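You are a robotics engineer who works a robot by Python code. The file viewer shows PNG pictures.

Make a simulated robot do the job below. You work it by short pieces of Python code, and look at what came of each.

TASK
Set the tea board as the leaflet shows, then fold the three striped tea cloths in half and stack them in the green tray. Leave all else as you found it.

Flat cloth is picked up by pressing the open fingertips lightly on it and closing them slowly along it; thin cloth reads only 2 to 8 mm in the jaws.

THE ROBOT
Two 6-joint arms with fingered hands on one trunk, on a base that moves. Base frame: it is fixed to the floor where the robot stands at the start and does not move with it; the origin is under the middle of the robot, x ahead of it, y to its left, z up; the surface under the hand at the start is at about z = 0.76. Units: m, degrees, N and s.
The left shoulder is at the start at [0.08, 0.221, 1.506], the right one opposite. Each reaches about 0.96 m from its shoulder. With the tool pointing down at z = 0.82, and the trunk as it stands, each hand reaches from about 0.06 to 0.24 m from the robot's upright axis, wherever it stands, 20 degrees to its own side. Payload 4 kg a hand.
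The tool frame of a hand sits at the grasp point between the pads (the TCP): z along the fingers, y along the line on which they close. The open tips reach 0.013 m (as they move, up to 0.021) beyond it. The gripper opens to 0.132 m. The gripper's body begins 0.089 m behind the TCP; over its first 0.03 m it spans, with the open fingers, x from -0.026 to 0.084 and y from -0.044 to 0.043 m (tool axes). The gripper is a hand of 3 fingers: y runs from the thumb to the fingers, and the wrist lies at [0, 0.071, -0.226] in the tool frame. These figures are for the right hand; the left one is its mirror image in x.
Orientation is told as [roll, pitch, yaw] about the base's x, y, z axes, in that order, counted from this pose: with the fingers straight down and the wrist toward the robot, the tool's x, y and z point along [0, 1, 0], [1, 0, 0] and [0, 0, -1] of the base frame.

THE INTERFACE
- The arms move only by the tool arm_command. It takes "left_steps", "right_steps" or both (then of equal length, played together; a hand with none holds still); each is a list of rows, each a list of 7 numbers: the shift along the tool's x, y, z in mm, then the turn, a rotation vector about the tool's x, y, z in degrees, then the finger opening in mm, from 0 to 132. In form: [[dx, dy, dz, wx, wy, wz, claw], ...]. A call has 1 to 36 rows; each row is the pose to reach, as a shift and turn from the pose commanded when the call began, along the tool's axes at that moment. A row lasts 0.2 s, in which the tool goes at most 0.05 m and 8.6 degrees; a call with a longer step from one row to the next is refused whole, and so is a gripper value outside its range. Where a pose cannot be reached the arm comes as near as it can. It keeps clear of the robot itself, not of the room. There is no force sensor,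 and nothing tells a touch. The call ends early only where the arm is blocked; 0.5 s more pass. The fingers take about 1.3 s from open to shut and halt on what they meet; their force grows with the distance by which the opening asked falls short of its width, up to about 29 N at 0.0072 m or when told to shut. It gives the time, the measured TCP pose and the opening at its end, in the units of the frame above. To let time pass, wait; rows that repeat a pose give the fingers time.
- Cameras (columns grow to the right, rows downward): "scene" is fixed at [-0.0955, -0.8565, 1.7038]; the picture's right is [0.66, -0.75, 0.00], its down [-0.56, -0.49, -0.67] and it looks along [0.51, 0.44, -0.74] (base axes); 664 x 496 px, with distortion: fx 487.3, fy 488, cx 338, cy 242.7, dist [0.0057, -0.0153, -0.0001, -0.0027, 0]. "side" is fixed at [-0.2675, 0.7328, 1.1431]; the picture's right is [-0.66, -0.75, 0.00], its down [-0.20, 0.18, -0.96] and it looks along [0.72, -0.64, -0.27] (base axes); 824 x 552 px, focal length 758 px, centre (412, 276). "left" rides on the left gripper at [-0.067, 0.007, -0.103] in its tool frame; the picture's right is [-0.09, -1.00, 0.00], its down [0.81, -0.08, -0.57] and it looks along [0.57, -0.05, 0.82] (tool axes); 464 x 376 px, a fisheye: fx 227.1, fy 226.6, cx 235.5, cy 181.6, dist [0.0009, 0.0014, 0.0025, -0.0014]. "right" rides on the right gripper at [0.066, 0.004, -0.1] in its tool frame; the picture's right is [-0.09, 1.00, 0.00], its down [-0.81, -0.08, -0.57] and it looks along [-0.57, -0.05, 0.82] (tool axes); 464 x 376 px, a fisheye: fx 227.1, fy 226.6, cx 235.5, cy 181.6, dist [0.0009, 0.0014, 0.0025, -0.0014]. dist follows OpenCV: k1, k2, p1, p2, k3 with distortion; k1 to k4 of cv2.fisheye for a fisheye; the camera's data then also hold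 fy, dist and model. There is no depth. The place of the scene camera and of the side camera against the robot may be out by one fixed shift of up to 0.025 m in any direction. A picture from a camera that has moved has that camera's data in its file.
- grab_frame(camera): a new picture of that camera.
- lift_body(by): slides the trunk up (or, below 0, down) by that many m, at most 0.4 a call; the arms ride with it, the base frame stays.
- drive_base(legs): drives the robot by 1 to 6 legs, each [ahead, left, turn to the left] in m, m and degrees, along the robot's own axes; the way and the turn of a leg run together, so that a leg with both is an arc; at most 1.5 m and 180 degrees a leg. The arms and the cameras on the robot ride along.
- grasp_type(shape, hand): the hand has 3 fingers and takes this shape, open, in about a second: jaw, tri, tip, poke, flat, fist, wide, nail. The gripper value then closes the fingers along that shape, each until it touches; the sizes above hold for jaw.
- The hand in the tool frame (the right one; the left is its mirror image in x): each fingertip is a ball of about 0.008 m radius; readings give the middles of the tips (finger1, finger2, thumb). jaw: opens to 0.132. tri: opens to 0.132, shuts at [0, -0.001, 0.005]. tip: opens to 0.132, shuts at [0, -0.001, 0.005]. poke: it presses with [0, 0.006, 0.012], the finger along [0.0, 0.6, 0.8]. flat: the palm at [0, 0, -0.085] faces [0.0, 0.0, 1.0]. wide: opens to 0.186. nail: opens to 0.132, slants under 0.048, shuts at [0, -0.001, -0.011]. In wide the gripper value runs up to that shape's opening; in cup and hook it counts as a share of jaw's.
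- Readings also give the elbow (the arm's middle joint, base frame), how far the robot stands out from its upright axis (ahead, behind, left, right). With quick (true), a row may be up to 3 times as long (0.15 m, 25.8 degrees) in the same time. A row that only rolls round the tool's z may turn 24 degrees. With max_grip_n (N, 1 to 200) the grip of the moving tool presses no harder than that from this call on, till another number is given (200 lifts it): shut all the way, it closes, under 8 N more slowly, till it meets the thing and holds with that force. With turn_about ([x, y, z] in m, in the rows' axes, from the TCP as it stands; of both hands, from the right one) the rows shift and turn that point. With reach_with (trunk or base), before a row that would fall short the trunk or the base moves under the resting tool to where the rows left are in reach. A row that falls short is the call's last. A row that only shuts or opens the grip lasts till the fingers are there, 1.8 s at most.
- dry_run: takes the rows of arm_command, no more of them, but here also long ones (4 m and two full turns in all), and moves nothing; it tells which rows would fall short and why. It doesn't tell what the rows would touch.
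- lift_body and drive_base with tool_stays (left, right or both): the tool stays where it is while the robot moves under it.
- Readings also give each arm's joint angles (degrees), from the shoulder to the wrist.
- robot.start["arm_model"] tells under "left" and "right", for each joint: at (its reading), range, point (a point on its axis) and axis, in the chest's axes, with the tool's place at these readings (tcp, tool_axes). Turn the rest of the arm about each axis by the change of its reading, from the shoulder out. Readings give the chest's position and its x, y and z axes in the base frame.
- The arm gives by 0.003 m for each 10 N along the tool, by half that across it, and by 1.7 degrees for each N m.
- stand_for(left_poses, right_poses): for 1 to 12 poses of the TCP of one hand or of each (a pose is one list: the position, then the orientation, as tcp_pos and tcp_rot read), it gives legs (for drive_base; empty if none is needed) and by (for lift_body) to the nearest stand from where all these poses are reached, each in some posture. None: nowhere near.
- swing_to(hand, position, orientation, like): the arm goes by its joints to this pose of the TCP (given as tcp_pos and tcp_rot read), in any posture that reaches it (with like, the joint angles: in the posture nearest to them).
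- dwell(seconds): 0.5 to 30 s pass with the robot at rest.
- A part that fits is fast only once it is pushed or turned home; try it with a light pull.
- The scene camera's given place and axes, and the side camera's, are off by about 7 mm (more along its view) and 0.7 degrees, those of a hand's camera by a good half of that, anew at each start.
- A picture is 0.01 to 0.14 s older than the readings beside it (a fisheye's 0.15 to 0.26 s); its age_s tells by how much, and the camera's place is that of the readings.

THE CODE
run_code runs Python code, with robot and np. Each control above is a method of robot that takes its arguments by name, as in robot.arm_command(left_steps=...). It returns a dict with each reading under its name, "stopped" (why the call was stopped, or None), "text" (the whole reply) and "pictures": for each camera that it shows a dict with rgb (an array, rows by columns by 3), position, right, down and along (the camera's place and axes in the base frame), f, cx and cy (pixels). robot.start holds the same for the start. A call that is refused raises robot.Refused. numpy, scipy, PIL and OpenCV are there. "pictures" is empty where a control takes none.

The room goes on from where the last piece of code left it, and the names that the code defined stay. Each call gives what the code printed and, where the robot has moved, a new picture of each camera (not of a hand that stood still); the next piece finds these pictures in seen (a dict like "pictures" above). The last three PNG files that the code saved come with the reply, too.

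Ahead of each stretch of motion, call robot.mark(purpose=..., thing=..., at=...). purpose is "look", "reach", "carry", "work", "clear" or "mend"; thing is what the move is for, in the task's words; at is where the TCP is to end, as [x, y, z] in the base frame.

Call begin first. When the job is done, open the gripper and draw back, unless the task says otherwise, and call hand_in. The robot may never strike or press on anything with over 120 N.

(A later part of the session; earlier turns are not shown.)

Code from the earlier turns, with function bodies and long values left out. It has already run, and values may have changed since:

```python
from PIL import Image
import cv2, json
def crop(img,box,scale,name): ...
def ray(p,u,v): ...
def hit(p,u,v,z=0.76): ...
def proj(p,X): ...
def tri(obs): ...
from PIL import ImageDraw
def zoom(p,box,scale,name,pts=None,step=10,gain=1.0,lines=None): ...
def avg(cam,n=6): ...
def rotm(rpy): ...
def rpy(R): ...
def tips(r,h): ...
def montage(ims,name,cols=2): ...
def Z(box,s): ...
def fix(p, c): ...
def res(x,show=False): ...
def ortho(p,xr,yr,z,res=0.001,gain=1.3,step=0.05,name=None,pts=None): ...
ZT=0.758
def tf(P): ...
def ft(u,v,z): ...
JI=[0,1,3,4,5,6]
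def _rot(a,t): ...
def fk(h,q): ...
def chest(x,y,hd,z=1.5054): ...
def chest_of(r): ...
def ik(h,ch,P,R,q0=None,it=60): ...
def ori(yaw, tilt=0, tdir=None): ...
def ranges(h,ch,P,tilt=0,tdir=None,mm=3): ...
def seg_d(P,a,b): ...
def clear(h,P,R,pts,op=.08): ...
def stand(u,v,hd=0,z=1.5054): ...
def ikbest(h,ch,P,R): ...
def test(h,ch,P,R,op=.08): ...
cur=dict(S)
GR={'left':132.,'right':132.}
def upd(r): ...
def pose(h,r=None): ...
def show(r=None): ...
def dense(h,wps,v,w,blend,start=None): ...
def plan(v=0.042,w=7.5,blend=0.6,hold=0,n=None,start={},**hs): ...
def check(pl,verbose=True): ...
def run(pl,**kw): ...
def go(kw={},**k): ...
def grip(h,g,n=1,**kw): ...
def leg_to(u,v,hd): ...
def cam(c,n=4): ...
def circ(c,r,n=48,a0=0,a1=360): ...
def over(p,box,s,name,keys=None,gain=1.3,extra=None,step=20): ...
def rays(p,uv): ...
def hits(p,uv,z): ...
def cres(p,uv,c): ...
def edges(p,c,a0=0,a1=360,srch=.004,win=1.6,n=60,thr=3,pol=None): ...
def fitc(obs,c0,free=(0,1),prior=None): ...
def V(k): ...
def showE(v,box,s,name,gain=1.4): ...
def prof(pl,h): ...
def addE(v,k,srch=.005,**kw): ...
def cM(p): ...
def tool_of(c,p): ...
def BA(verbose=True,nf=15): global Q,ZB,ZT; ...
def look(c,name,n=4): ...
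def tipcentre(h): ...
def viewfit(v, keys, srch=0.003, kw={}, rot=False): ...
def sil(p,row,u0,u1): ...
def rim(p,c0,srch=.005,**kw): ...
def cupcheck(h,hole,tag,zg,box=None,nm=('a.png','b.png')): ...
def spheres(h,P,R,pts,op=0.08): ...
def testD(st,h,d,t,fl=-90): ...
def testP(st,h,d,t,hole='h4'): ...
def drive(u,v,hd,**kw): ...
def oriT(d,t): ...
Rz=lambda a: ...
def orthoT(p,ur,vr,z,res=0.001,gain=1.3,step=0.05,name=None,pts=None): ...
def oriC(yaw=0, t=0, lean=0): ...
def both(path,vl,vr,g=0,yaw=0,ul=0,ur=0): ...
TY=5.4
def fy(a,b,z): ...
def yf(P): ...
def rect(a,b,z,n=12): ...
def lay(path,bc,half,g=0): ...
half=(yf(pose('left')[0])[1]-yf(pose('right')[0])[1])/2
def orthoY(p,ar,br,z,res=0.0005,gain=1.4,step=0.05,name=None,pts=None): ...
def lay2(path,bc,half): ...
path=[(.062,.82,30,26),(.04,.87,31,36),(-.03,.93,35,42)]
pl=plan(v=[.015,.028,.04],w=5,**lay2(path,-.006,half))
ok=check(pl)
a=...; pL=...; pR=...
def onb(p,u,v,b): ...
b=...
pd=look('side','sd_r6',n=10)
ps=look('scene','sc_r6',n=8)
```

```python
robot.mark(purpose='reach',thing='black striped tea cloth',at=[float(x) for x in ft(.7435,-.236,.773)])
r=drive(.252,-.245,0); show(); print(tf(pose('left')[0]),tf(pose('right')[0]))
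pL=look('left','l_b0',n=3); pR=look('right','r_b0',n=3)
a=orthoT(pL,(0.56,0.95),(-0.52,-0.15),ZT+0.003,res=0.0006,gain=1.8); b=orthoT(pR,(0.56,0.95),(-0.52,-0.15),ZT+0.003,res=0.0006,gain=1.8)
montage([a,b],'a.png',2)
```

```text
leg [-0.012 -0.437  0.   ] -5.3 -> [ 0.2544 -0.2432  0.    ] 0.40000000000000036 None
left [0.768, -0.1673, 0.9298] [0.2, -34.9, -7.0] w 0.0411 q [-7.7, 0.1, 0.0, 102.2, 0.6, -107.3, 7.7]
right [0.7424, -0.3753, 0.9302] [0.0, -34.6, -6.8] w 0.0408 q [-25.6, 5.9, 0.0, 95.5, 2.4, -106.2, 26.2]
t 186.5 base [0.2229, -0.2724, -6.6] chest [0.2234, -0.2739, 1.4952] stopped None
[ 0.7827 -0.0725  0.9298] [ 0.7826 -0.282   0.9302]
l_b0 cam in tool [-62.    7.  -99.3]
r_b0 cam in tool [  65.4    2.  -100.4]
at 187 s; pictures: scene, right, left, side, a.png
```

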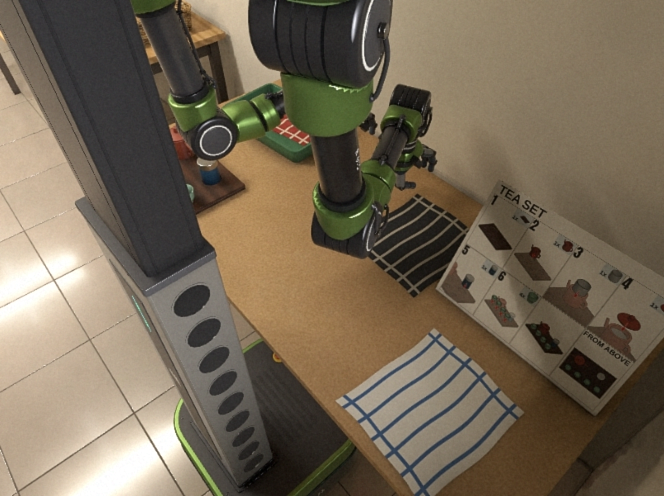

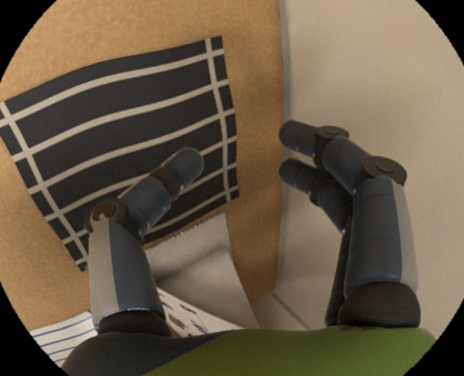

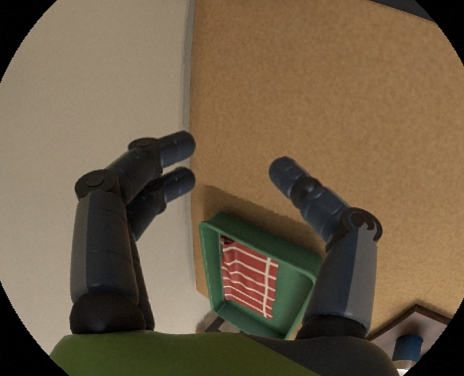

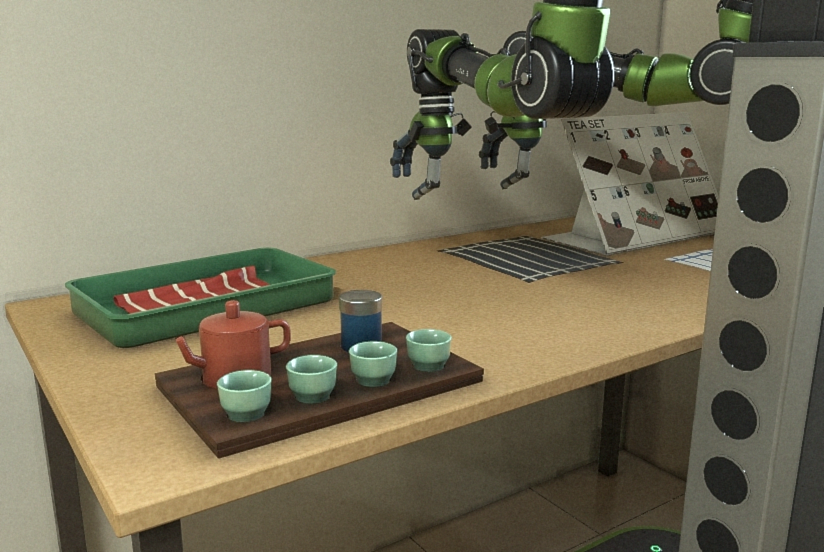

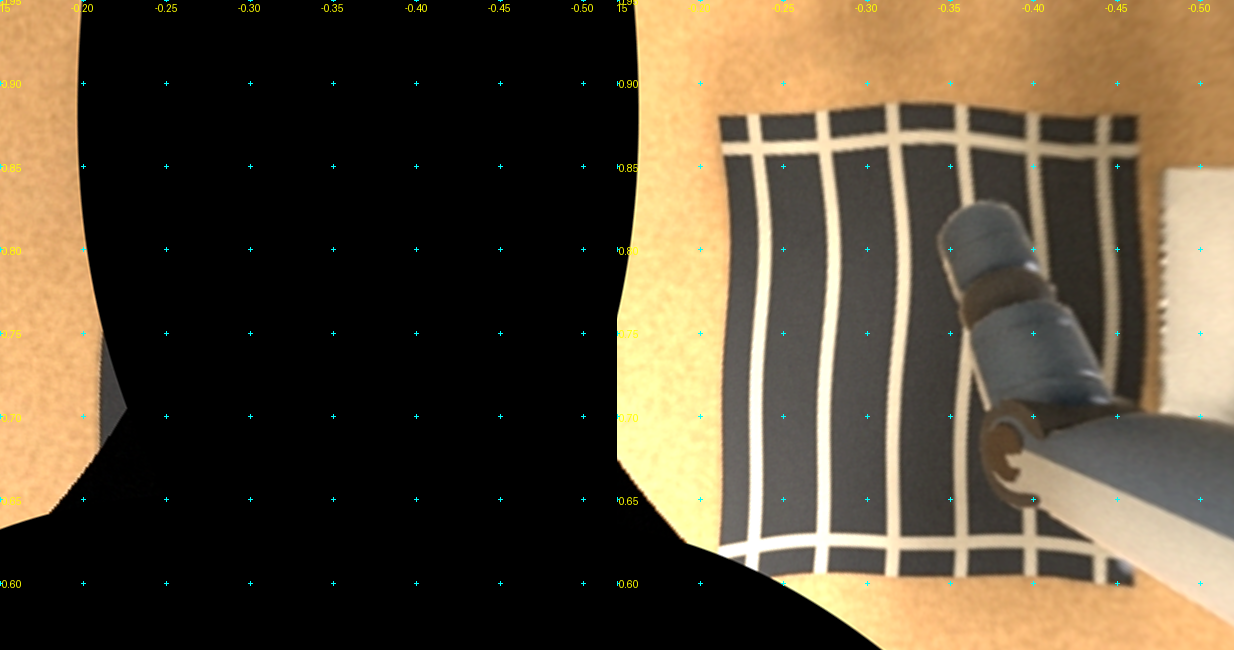

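```python
zoom(pL,(190,205,330,345),6,'a.png',step=20,gain=1.6)
def gap(pl):
    ch=chest_of(cur); q={h:np.array(cur[h+'_joint angles'])[JI] for h in('left','right')}; best=(9,)
    n=max(len(b) for b in pl[1].values())
    for i in range(n):
        S={}
        for h in q:
            P,R,g=pl[1][h][i] if h in pl[1] else (*pose(h),GR[h])
            q[h],e,m,pts=ik(h,ch,P,R,q[h]); S[h]=spheres(h,np.array(P),R,pts,g/1000)
        for c,r,n1 in S['left']:
            for c2,r2,n2 in S['right']:
                d=np.linalg.norm(c-c2)-r-r2
                if d<best[0]: best=(round(float(d),3),i,n1,n2)
    return best
pl=plan(v={'left':[.035,.03,.022,.01],'right':[.035,.02]},w=6,left=[(ft(.775,-.14,.875),oriC(0,24),40),(ft(.752,-.215,.825),oriC(0,10),38),(ft(.742,-.236,.795),oriC(0,2.5),38),(ft(.742,-.236,.773),oriC(0,1.3),38)],right=[(ft(.66,-.39,.885),oriC(0,29),38),(ft(.625,-.43,.84),oriC(0,20),38)])
print(check(pl),gap(pl))
```

```text
left 12 rows; margin 6 err 0.0 dq 11 q [-24.  38.  18.  15. -92.  20.] {}
right 12 rows; margin 7 err 0.0 dq 4 q [  -7.  -14.  103.    3. -108.    8.] {'leaf': (0.051, 'tip')}
every row is in reach
left fingertips at the last pose, as now bent (base frame): [[0.736, -0.339, 0.769], [0.739, -0.315, 0.769], [0.679, -0.32, 0.768]]
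right fingertips at the last pose, as now bent (base frame): [[0.599, -0.493, 0.845], [0.596, -0.517, 0.845], [0.543, -0.499, 0.826]]
True (0.018, 0, 'cam', 'cam')
at 187 s; pictures: scene, side, a.png
```

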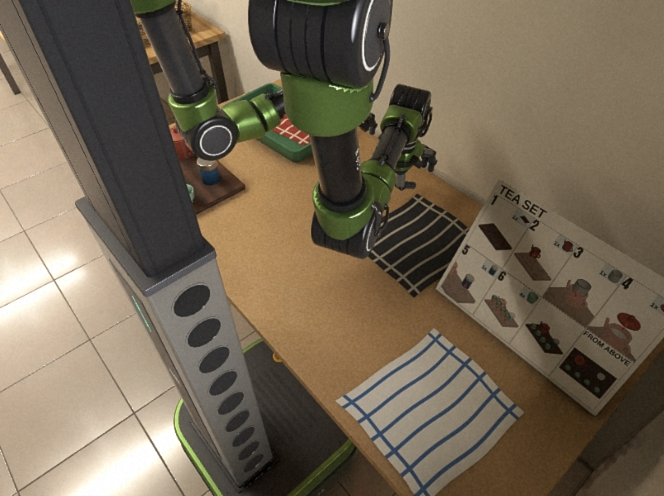

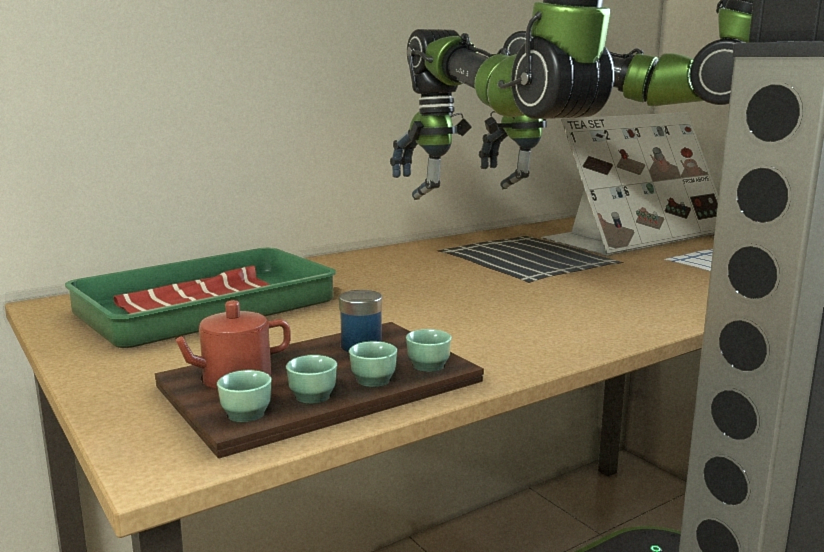

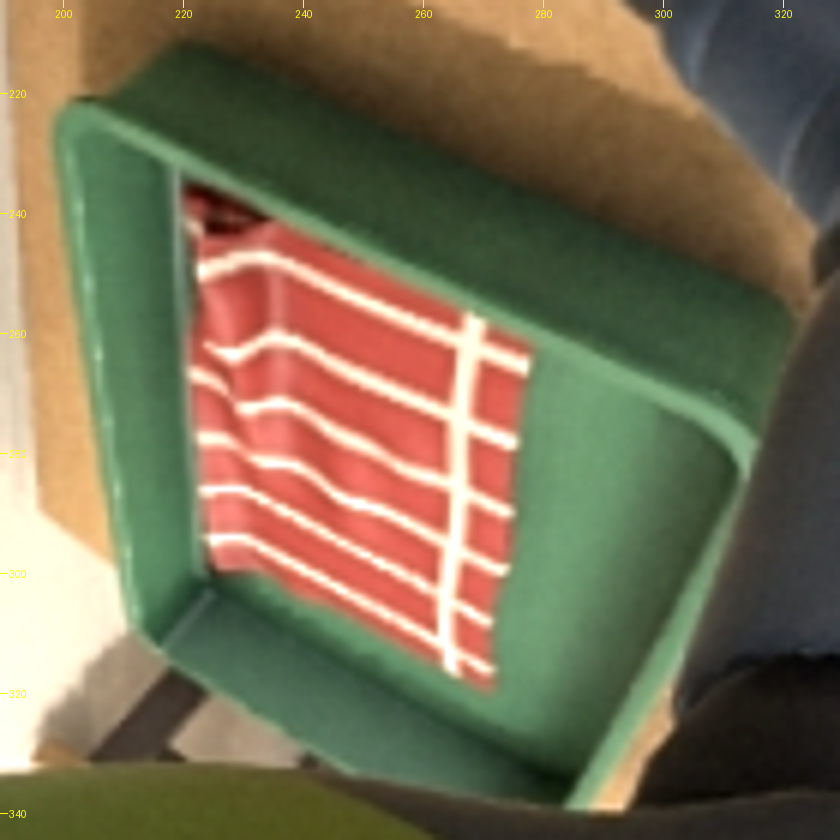

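```python
robot.mark(purpose='reach',thing='black striped tea cloth',at=[float(x) for x in ft(.742,-.236,.773)])
r=run(pl); show(); print(tf(pose('left')[0]),tf(pose('right')[0])); print([tf(t) for t in tips(cur,'left')])
pL=look('left','l_b1',n=2); pd=look('side','sd_b1',n=2)
orthoT(pL,(0.56,0.95),(-0.42,-0.15),ZT+0.003,res=0.0006,gain=1.8,name='a.png'); zoom(pd,(420,190,640,300),5,'b.png',step=20,gain=1.3)
```

```text
left [0.7078, -0.325, 0.7752] [-0.1, -0.9, -7.0] w 0.039 q [-24.3, 35.5, 0.0, 23.3, 15.0, -95.2, 20.4]
right [0.5688, -0.5018, 0.8402] [0.1, -20.1, -7.0] w 0.0387 q [-7.1, -14.8, 0.0, 103.4, 2.7, -108.3, 7.7]
t 190.1 base [0.2229, -0.2723, -6.6] chest [0.2229, -0.2737, 1.4953] stopped None
[ 0.7421 -0.2363  0.7752] [ 0.6257 -0.4287  0.8402]
[array([ 0.7702, -0.2489,  0.7707]), array([ 0.7694, -0.2243,  0.7713]), array([ 0.7145, -0.2367,  0.7707])]
l_b1 cam in tool [-63.5   6.4 -99.7]
at 190 s; pictures: scene, right, left, side, a.png, b.png
```

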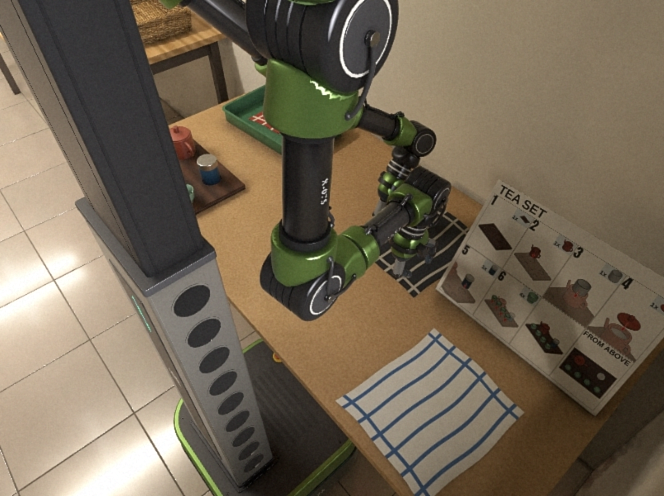

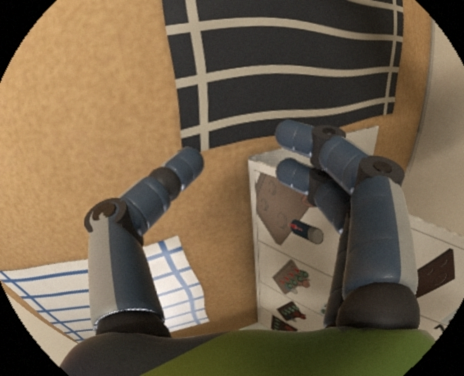

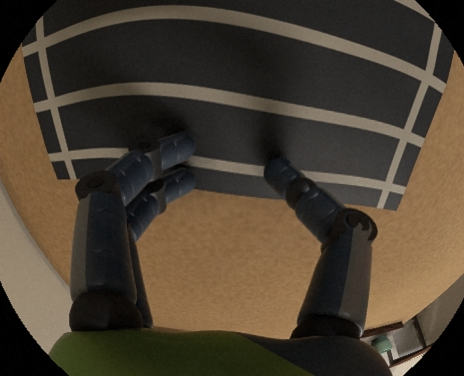

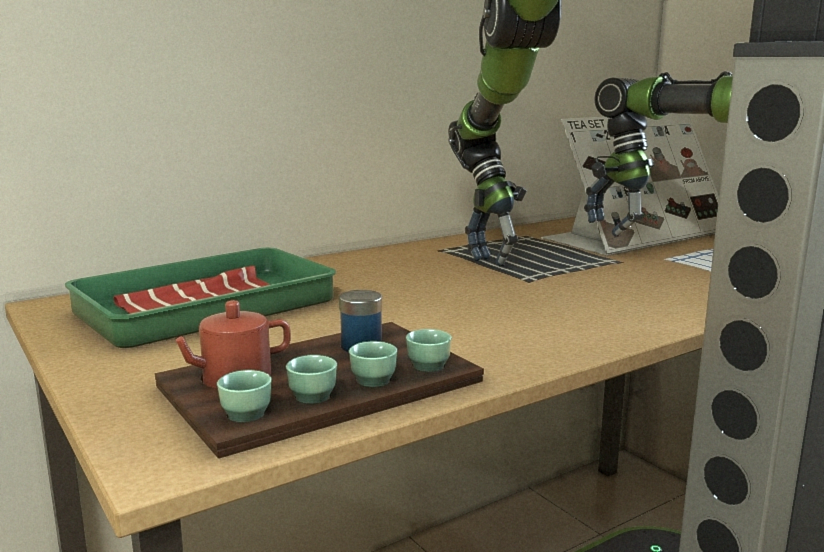

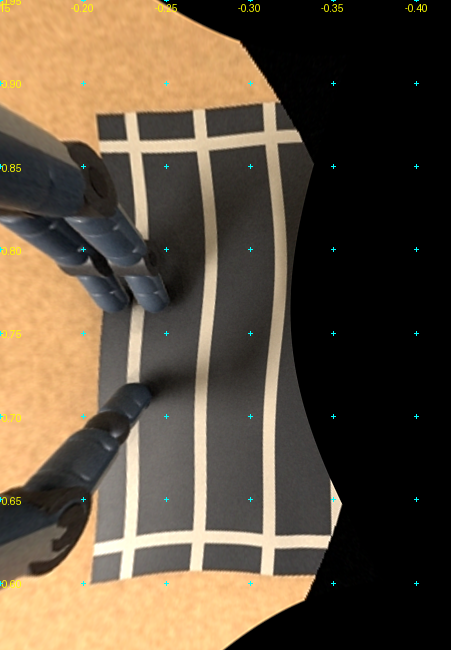

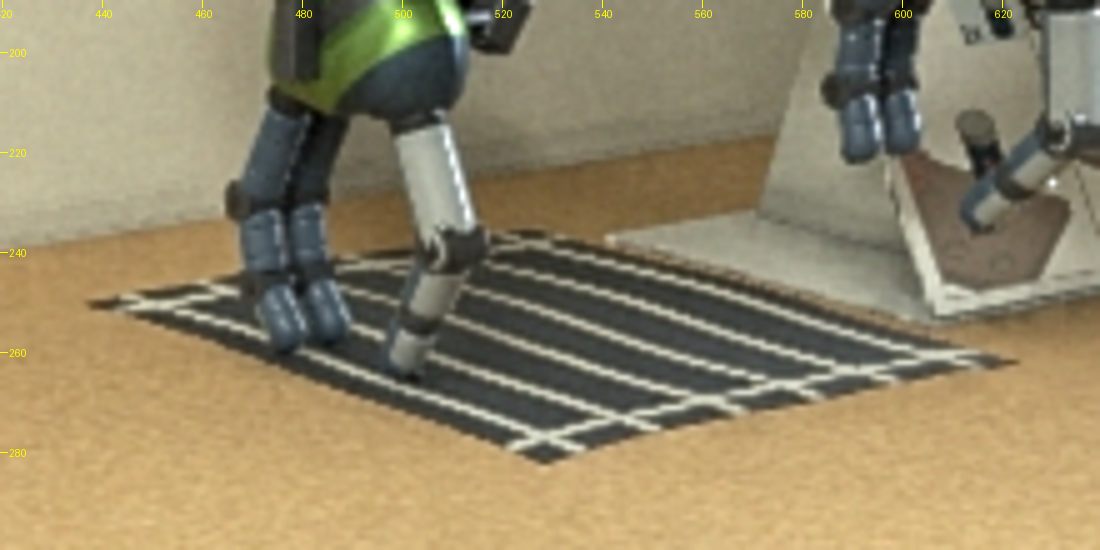

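```python
P,R=pose('left'); zl=P[2]
pl=plan(v={'left':[.006,.012],'right':[.014,.014,.01]},w=5,blend=.5,left=[(ft(.742,-.232,zl-.0015),R,38),(ft(.742,-.146,zl-.0015),R,38)],right=[(ft(.66,-.385,.835),oriC(0,17),38),(ft(.725,-.362,.815),oriC(0,8),38),(ft(.742,-.358,.795),oriC(0,1.3),38)])
ok=check(pl); g=gap(pl); print(g)
if ok and g[0]>.012:
    robot.mark(purpose='work',thing='black striped tea cloth (slide clear of the leaflet)',at=[float(x) for x in ft(.742,-.146,.774)])
    r=run(pl); show(); print(tf(pose('left')[0]),tf(pose('right')[0])); print([tf(t) for t in tips(cur,'left')])
    pL=look('left','l_b2',n=2); pR=look('right','r_b2',n=2)
    a=orthoT(pL,(0.56,0.93),(-0.30,-0.08),ZT+0.003,res=0.0005,gain=1.8); b=orthoT(pR,(0.56,0.93),(-0.50,-0.22),ZT+0.003,res=0.0005,gain=1.8); montage([a,b],'a.png',2)
```

```text
left 14 rows; margin 11 err 0.0 dq 6 q [ -14.   26.   40.    9. -104.   13.] {}
right 14 rows; margin 2 err 0.0 dq 7 q [ -13.   22.   51.    8. -110.   13.] {'leaf': (0.052, 'tip')}
every row is in reach
left fingertips at the last pose, as now bent (base frame): [[0.746, -0.249, 0.767], [0.748, -0.225, 0.767], [0.692, -0.231, 0.767]]
right fingertips at the last pose, as now bent (base frame): [[0.721, -0.437, 0.79], [0.718, -0.461, 0.79], [0.664, -0.442, 0.79]]
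(0.024, 11, 'cam', 'cam')
left [0.7192, -0.2387, 0.775] [-0.6, -0.8, -6.7] w 0.0393 q [-14.7, 24.8, 0.0, 42.2, 10.1, -104.8, 13.7]
right [0.6925, -0.4467, 0.7945] [0.0, -1.2, -7.1] w 0.0387 q [-12.5, 20.6, 0.0, 52.6, 8.5, -111.0, 13.2]
t 193.3 base [0.2229, -0.2724, -6.6] chest [0.2238, -0.2746, 1.4953] stopped None
[ 0.7429 -0.1493  0.775 ] [ 0.7418 -0.359   0.7945]
[array([ 0.7711, -0.1618,  0.7705]), array([ 0.771 , -0.1379,  0.7697]), array([ 0.7153, -0.1499,  0.7705])]
l_b2 cam in tool [ -63.7    6.3 -100.4]
r_b2 cam in tool [ 65.1   2.9 -99.6]
at 193 s; pictures: scene, right, left, side, a.png
```

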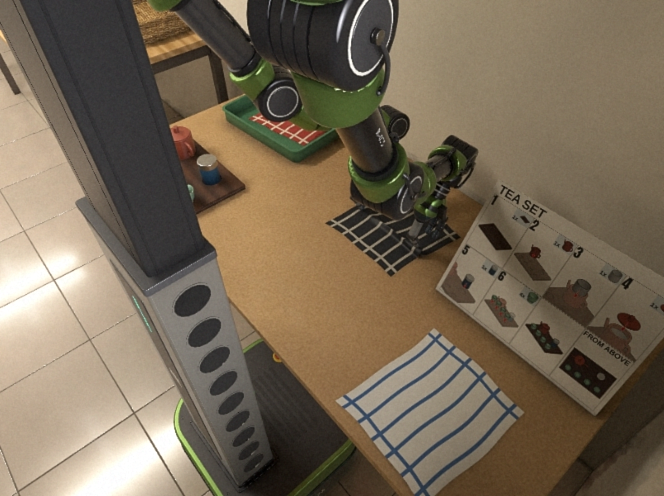

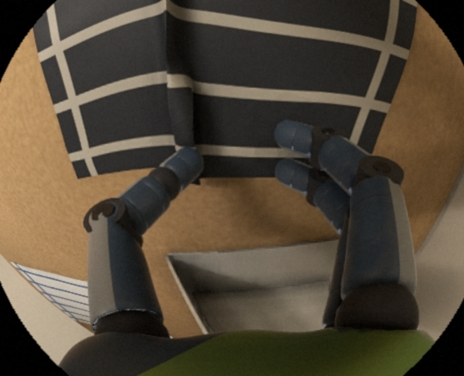

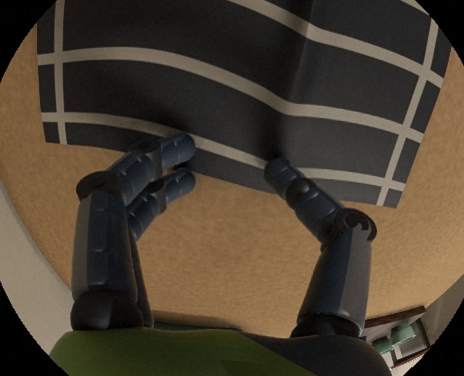

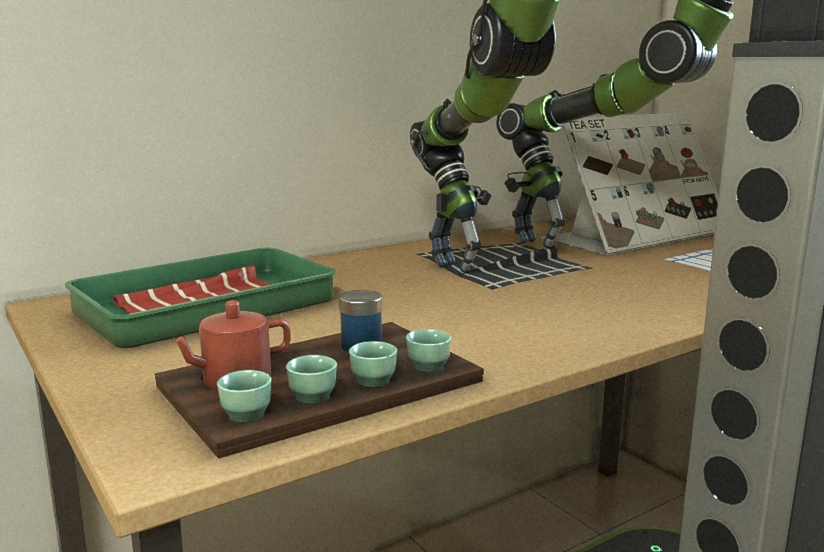

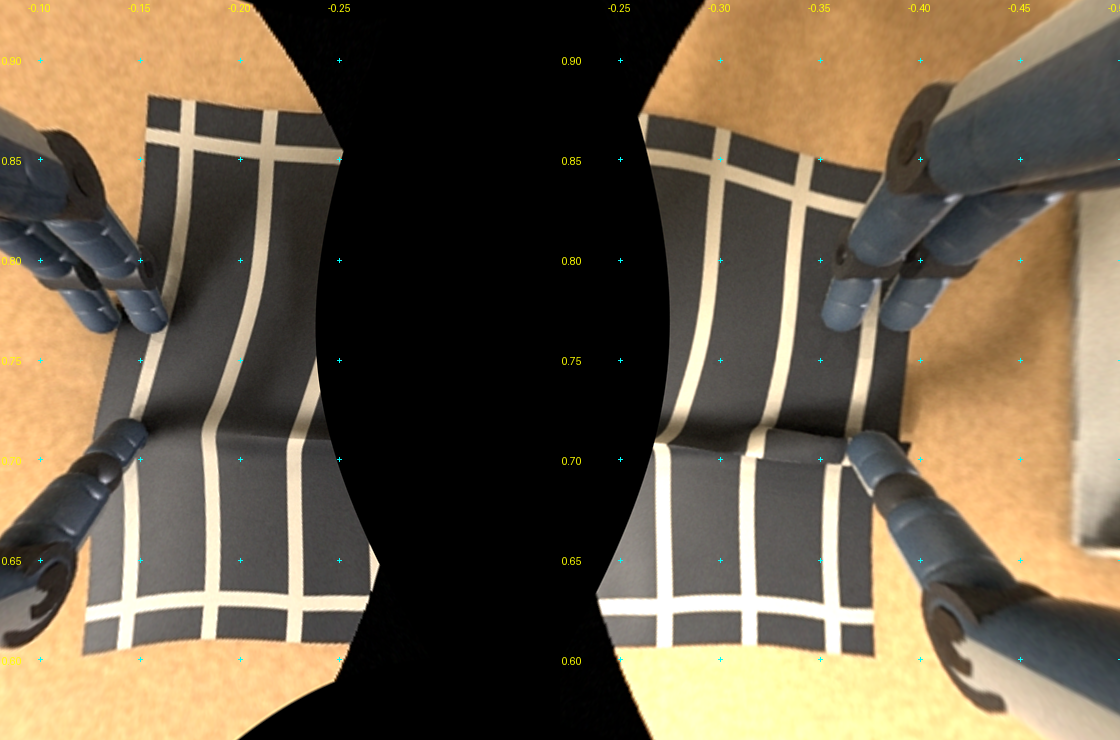

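```python
P,R=pose('left'); th=tips(cur,'left')[2]; Rt=_rot(R[:,0],0)
Rn=oriC(0,4); dR=Rn@R.T; Pn=th+dR@(P-th); print(tf(Pn))
pl=plan(v={'left':[.01],'right':[.025,.022,.008]},w=6,blend=.4,left=[(Pn,Rn,38)],right=[(ft(.78,-.37,.804),oriC(0,14),38),(ft(.8145,-.376,.797),oriC(0,22),38),(ft(.8145,-.376,.7815),oriC(0,22),38)])
ok=check(pl); g=gap(pl); print(g)
if ok and g[0]>.012:
    robot.mark(purpose='mend',thing='black striped tea cloth (smooth out the ridge)',at=[float(x) for x in ft(.855,-.3585,.782)])
    r=run(pl); print(tf(pose('right')[0]),[tf(t) for t in tips(cur,'right')],[tf(t) for t in tips(cur,'left')])
    P,R=pose('right'); zr=P[2]; zt=tips(cur,'right')[2][2]
    dz=-0.001 if zt>0.7695 else 0
    pl=plan(v=.009,right=[(ft(.835,-.368,zr+dz),R,38),(ft(.855,-.3585,zr+dz),R,38)])
    if check(pl):
        r=run(pl); show(); print(tf(pose('right')[0]),[tf(t) for t in tips(cur,'right')])
    pL=look('left','l_b3',n=2); pR=look('right','r_b3',n=2); pd=look('side','sd_b3',n=2)
    a=orthoT(pL,(0.56,0.93),(-0.30,-0.08),ZT+0.003,res=0.0005,gain=1.8); b=orthoT(pR,(0.56,0.93),(-0.50,-0.22),ZT+0.003,res=0.0005,gain=1.8); montage([a,b],'a.png',2)
    zoom(pd,(400,190,620,300),5,'b.png',step=20,gain=1.3)
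```

```text
[ 0.7426 -0.1495  0.7765]
left 8 rows; margin 11 err 0.0 dq 2 q [ -15.   22.   47.    9. -104.   14.] {}
right 8 rows; margin 5 err 0.0 dq 5 q [-11.  19.  55.   3. -91.  11.] {'leaf': (0.042, 'wrist')}
every row is in reach
left fingertips at the last pose, as now bent (base frame): [[0.745, -0.25, 0.77], [0.749, -0.226, 0.77], [0.692, -0.231, 0.767]]
right fingertips at the last pose, as now bent (base frame): [[0.791, -0.463, 0.787], [0.788, -0.487, 0.787], [0.738, -0.469, 0.767]]
(0.025, 0, 'cam', 'cam')
[ 0.8145 -0.3752  0.784 ] [array([ 0.8421, -0.3641,  0.789 ]), array([ 0.8414, -0.387 ,  0.7894]), array([ 0.7902, -0.3757,  0.7701])] [array([ 0.7707, -0.1611,  0.7736]), array([ 0.771 , -0.1372,  0.7731]), array([ 0.7152, -0.1485,  0.7707])]
right 7 rows; margin 24 err 0.0 dq 4 q [-12.  30.  37.   3. -85.  12.] {'leaf': (0.044, 'wrist')}
every row is in reach
right fingertips at the last pose, as now bent (base frame): [[0.834, -0.451, 0.786], [0.831, -0.475, 0.786], [0.782, -0.457, 0.767]]
left [0.7184, -0.2375, 0.777] [0.1, -4.3, -7.2] w 0.0387 q [-15.3, 21.3, 0.0, 48.7, 8.9, -104.6, 14.5]
right [0.8023, -0.4607, 0.7845] [-0.3, -21.2, -6.8] w 0.039 q [-11.8, 28.2, 0.0, 40.0, 3.5, -86.6, 11.2]
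t 197.4 base [0.2229, -0.2724, -6.6] chest [0.2211, -0.2739, 1.4953] stopped None
[ 0.8525 -0.3595  0.7845] [array([ 0.8801, -0.3482,  0.7893]), array([ 0.8795, -0.3711,  0.7897]), array([ 0.8267, -0.3598,  0.7708])]
l_b3 cam in tool [ -63.6    6.4 -100.2]
r_b3 cam in tool [ 65.    2.8 -99.7]
at 197 s; pictures: scene, right, left, side, a.png, b.png
```

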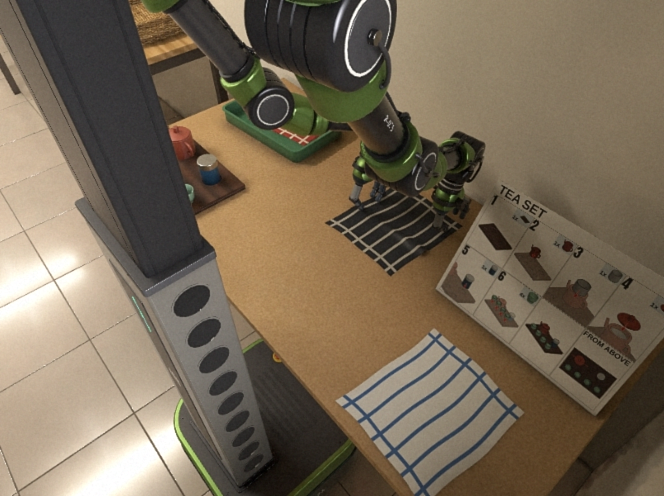

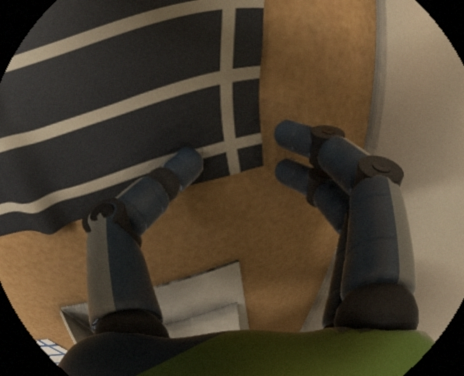

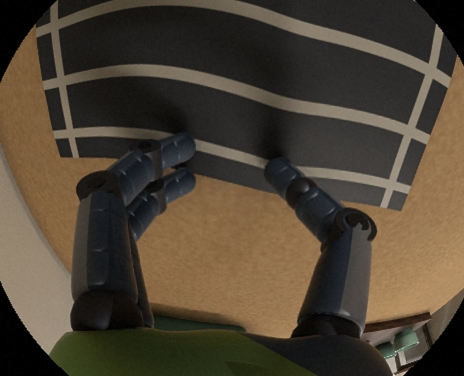

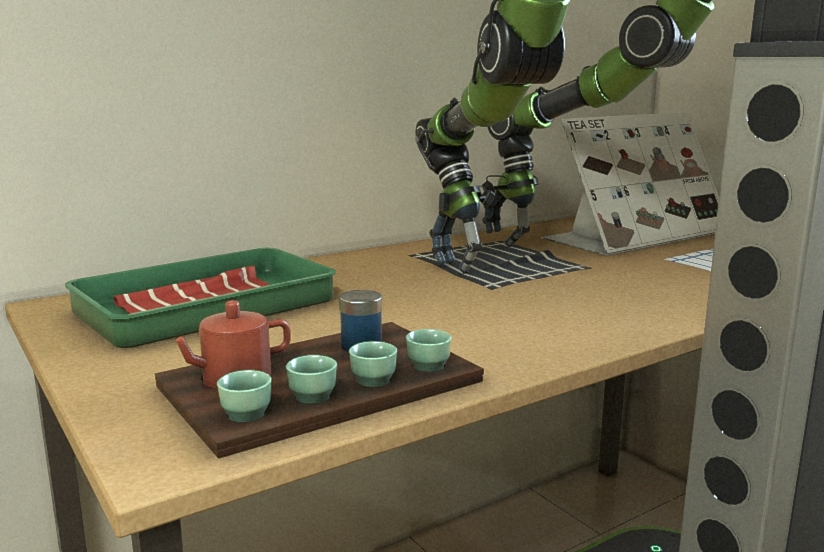

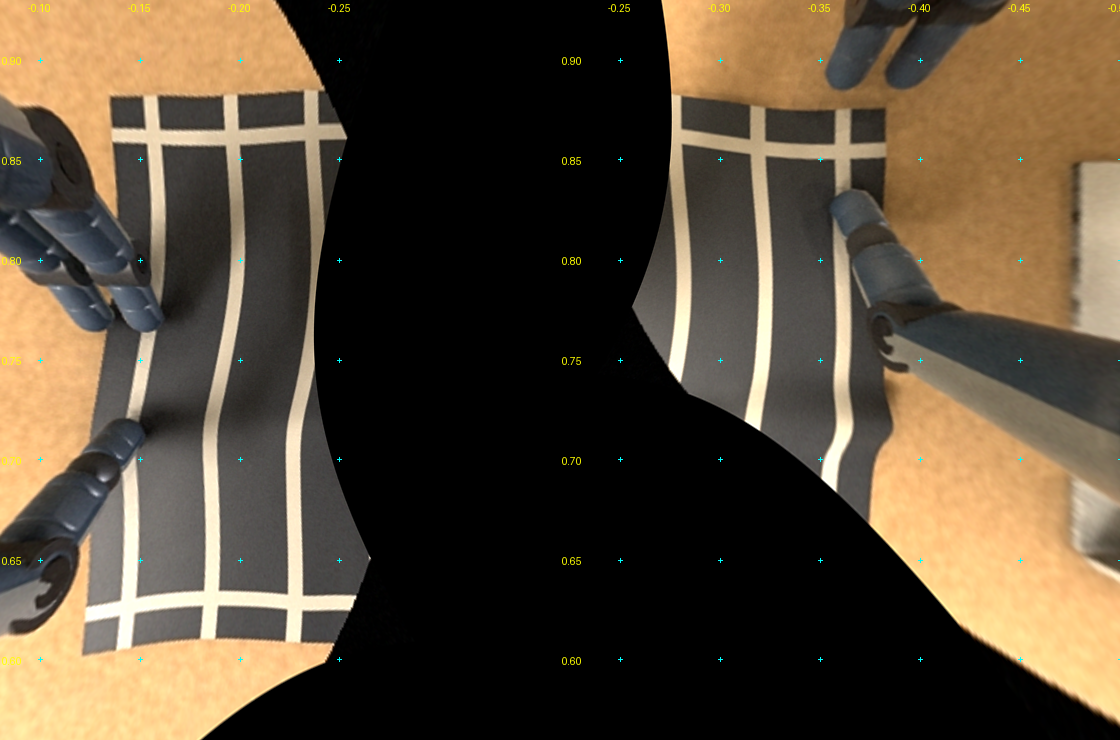

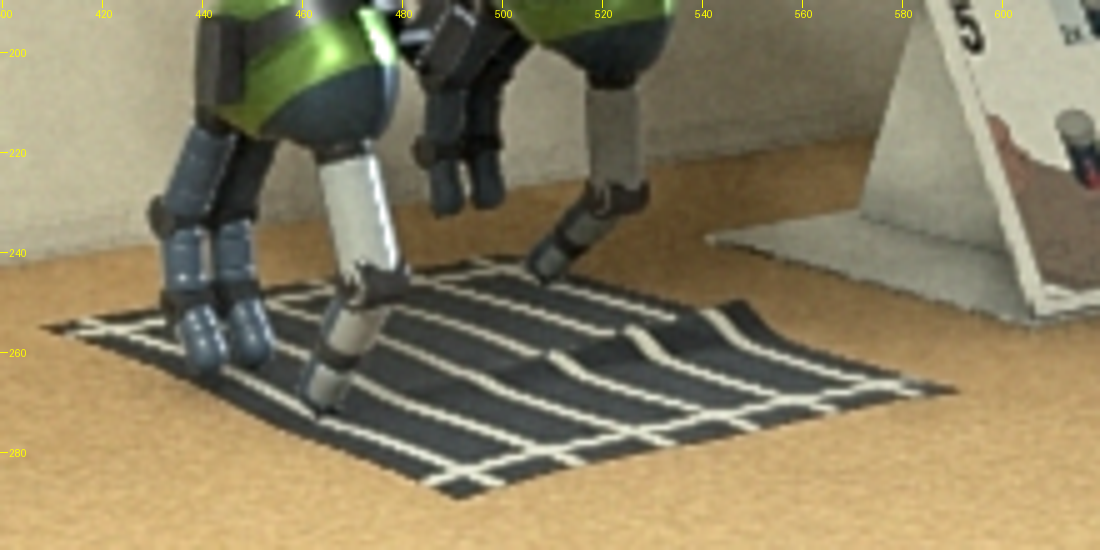

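```python
P,R=pose('right'); zr=P[2]
pl=plan(v=[.006,.01,.03,.02],w=6,blend=.3,right=[(ft(.8625,-.356,zr),R,38),(ft(.861,-.356,zr+.016),R,38),(ft(.775,-.359,.80),oriC(0,10),38),(ft(.743,-.3595,.786),oriC(0,1),38)])
ok=check(pl); g=gap(pl); print(g)
if ok and g[0]>.012:
    robot.mark(purpose='mend',thing='black striped tea cloth (smooth out the ridge)',at=[float(x) for x in ft(.743,-.3595,.786)])
    r=run(pl); show(); print(tf(pose('right')[0]),[tf(t) for t in tips(cur,'right')])
    pL=look('left','l_b4',n=2); pR=look('right','r_b4',n=2); pd=look('side','sd_b4',n=2)
    a=orthoT(pL,(0.56,0.93),(-0.30,-0.08),ZT+0.003,res=0.0005,gain=1.8); b=orthoT(pR,(0.56,0.93),(-0.50,-0.22),ZT+0.003,res=0.0005,gain=1.8); montage([a,b],'a.png',2)
    zoom(pd,(400,190,620,300),5,'b.png',step=20,gain=1.3)
```

```text
right 10 rows; margin 7 err 0.0 dq 6 q [ -12.   23.   46.    8. -108.   12.] {'leaf': (0.058, 'wrist')}
every row is in reach
right fingertips at the last pose, as now bent (base frame): [[0.725, -0.438, 0.777], [0.722, -0.462, 0.777], [0.668, -0.443, 0.776]]
(0.022, 9, 'cam', 'cam')
left [0.7188, -0.2376, 0.777] [0.0, -4.2, -7.2] w 0.039 q [-15.3, 21.1, 0.0, 49.2, 8.9, -104.9, 14.5]
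right [0.6971, -0.4465, 0.7811] [0.4, -1.8, -7.0] w 0.0384 q [-12.3, 22.4, 0.0, 47.5, 8.3, -107.1, 12.2]
t 199.8 base [0.2229, -0.2724, -6.6] chest [0.2235, -0.2742, 1.4953] stopped None
[ 0.7463 -0.3582  0.7811] [array([ 0.774 , -0.347 ,  0.7765]), array([ 0.7735, -0.3699,  0.7769]), array([ 0.7186, -0.3585,  0.7761])]
l_b4 cam in tool [ -63.7    6.5 -100.1]
r_b4 cam in tool [ 65.2   3.  -99.4]
at 200 s; pictures: scene, right, side, a.png, b.png
```

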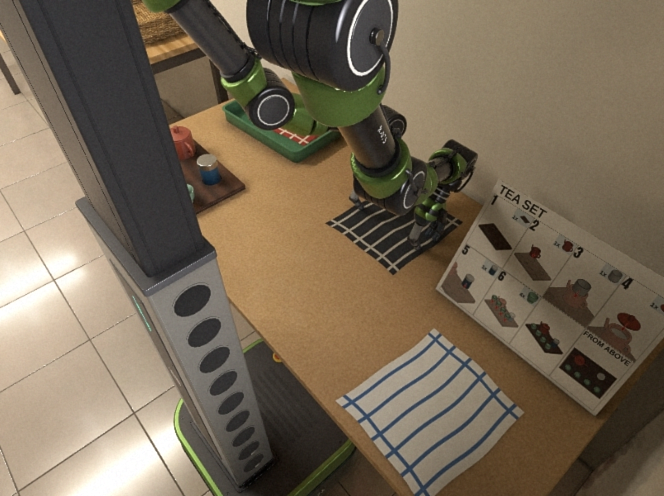

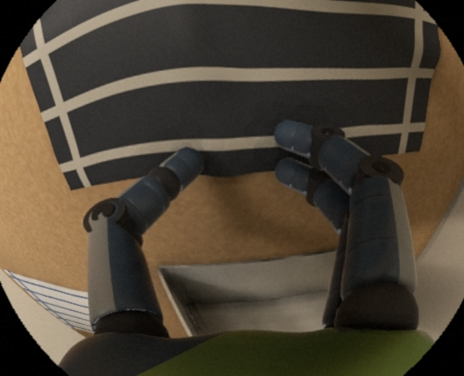

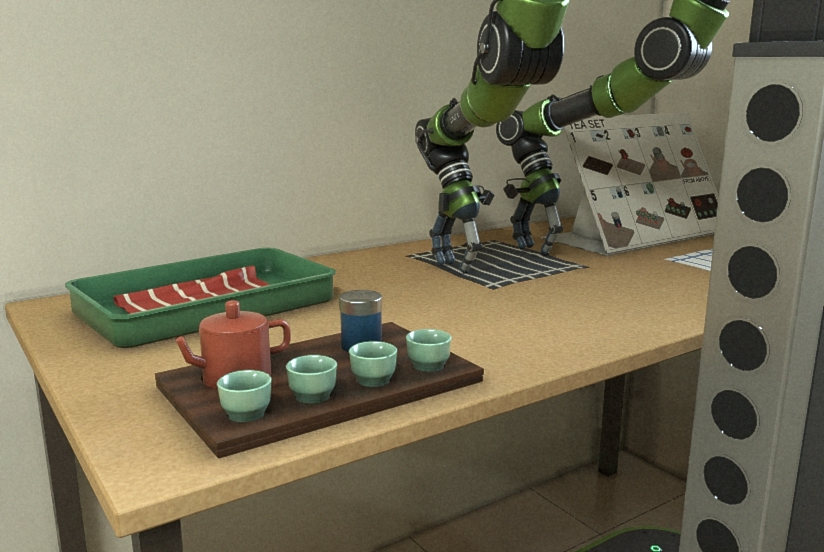

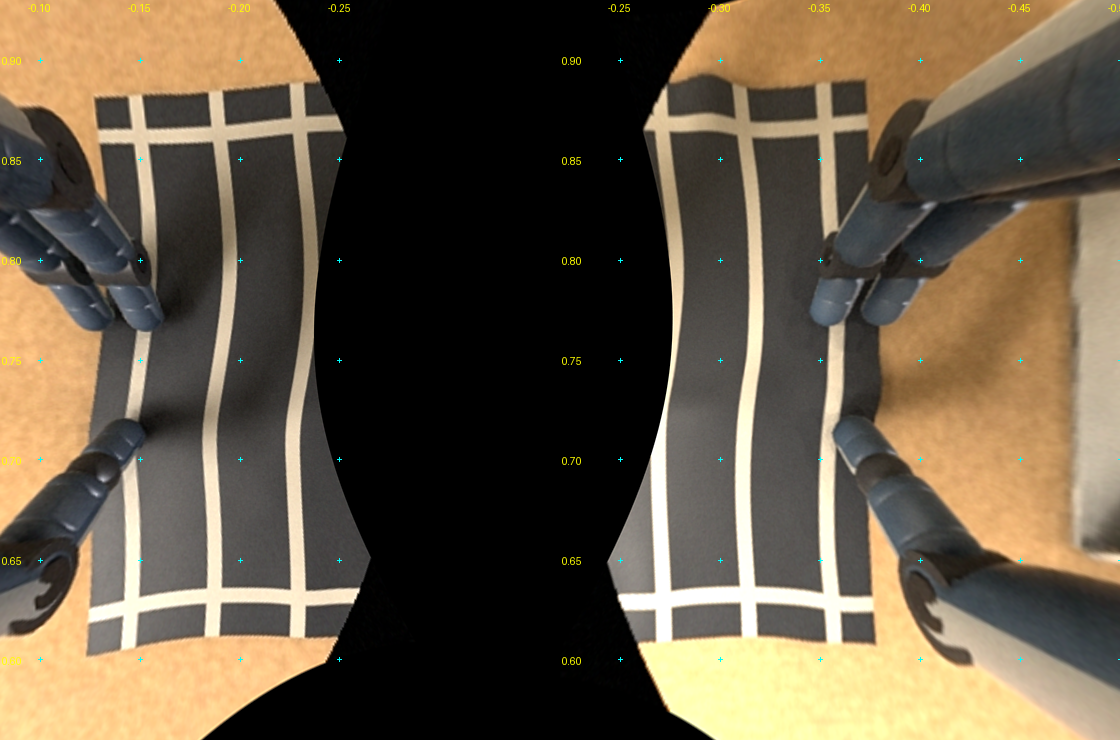

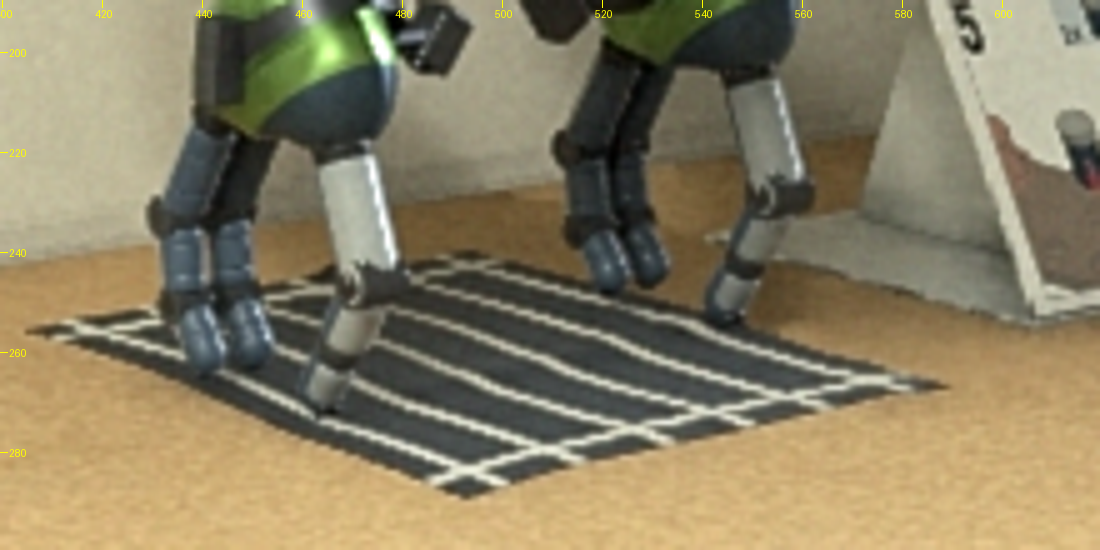

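```python
robot.mark(purpose='reach',thing='black striped tea cloth',at=[float(x) for x in ft(.749,-.358,.774)])
PL=tf(pose('left')[0])
r=go(v=0.005,w=2,left=[(ft(PL[0],PL[1],.7728),oriC(0,.7),38)],right=[(ft(.749,-.3585,.771),oriC(0,1.0),38)]); show()
TL,TR=tips(cur,'left'),tips(cur,'right'); print([tf(t) for t in TL],[tf(t) for t in TR])
if max(TL[:,2].max(),TR[:,2].max())<.7722 and pose('right')[0][2]>.7725:
    robot.mark(purpose='work',thing='black striped tea cloth',at=[float(x) for x in ft(.749,-.358,.773)])
    N=9; rows=[[0,0,min(1.0,0.5*(i+1)),0,0,0,float(38*(1-(i+1)/N))] for i in range(N)]
    r=upd(robot.arm_command(left_steps=rows,right_steps=rows,max_grip_n=200)); GR['left']=GR['right']=0; show()
pL=look('left','l_b5',n=2); pR=look('right','r_b5',n=2); pd=look('side','sd_b5',n=2)
a=orthoT(pL,(0.56,0.93),(-0.30,-0.08),ZT+0.003,res=0.0005,gain=2); b=orthoT(pR,(0.56,0.93),(-0.50,-0.22),ZT+0.003,res=0.0005,gain=2); montage([a,b],'a.png',2)
zoom(pd,(400,190,620,300),5,'b.png',step=20,gain=1.4)
```

```text
left 5 rows; margin 11 err 0.0 dq 3 q [ -15.   26.   39.    9. -103.   13.] {}
right 5 rows; margin 9 err 0.0 dq 3 q [ -12.   27.   38.    8. -103.   12.] {'leaf': (0.058, 'wrist')}
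every row is in reach
left fingertips at the last pose, as now bent (base frame): [[0.745, -0.249, 0.764], [0.748, -0.226, 0.764], [0.691, -0.231, 0.764]]
right fingertips at the last pose, as now bent (base frame): [[0.728, -0.439, 0.766], [0.725, -0.462, 0.766], [0.672, -0.444, 0.766]]
left [0.7195, -0.2377, 0.7748] [0.2, -0.4, -7.2] w 0.0393 q [-14.9, 26.2, 0.0, 39.6, 9.4, -104.3, 13.8]
right [0.6991, -0.4467, 0.775] [0.0, -0.7, -6.9] w 0.0402 q [-12.3, 25.5, 0.0, 40.9, 8.1, -104.9, 11.8]
t 201.4 base [0.2229, -0.2724, -6.6] chest [0.2217, -0.2738, 1.4954] stopped None
[array([ 0.7697, -0.1599,  0.7696]), array([ 0.7706, -0.1366,  0.7703]), array([ 0.7154, -0.1485,  0.7705])] [array([ 0.7759, -0.3469,  0.7698]), array([ 0.7754, -0.3698,  0.7703]), array([ 0.7196, -0.358 ,  0.7705])]
left [0.7231, -0.2364, 0.7715] [0.4, -1.6, -7.2] w 0.0093 q [-15.0, 25.4, 0.0, 40.8, 8.9, -103.5, 13.9]
right [0.7016, -0.447, 0.772] [0.0, -1.4, -7.0] w 0.0078 q [-12.3, 25.1, 0.0, 41.4, 8.0, -104.2, 11.8]
t 205.3 base [0.2229, -0.2724, -6.6] chest [0.2245, -0.2733, 1.4953] stopped None
l_b5 cam in tool [ -63.7    6.5 -100.2]
r_b5 cam in tool [ 65.    3.1 -99.4]
at 205 s; pictures: scene, right, left, side, a.png, b.png
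```

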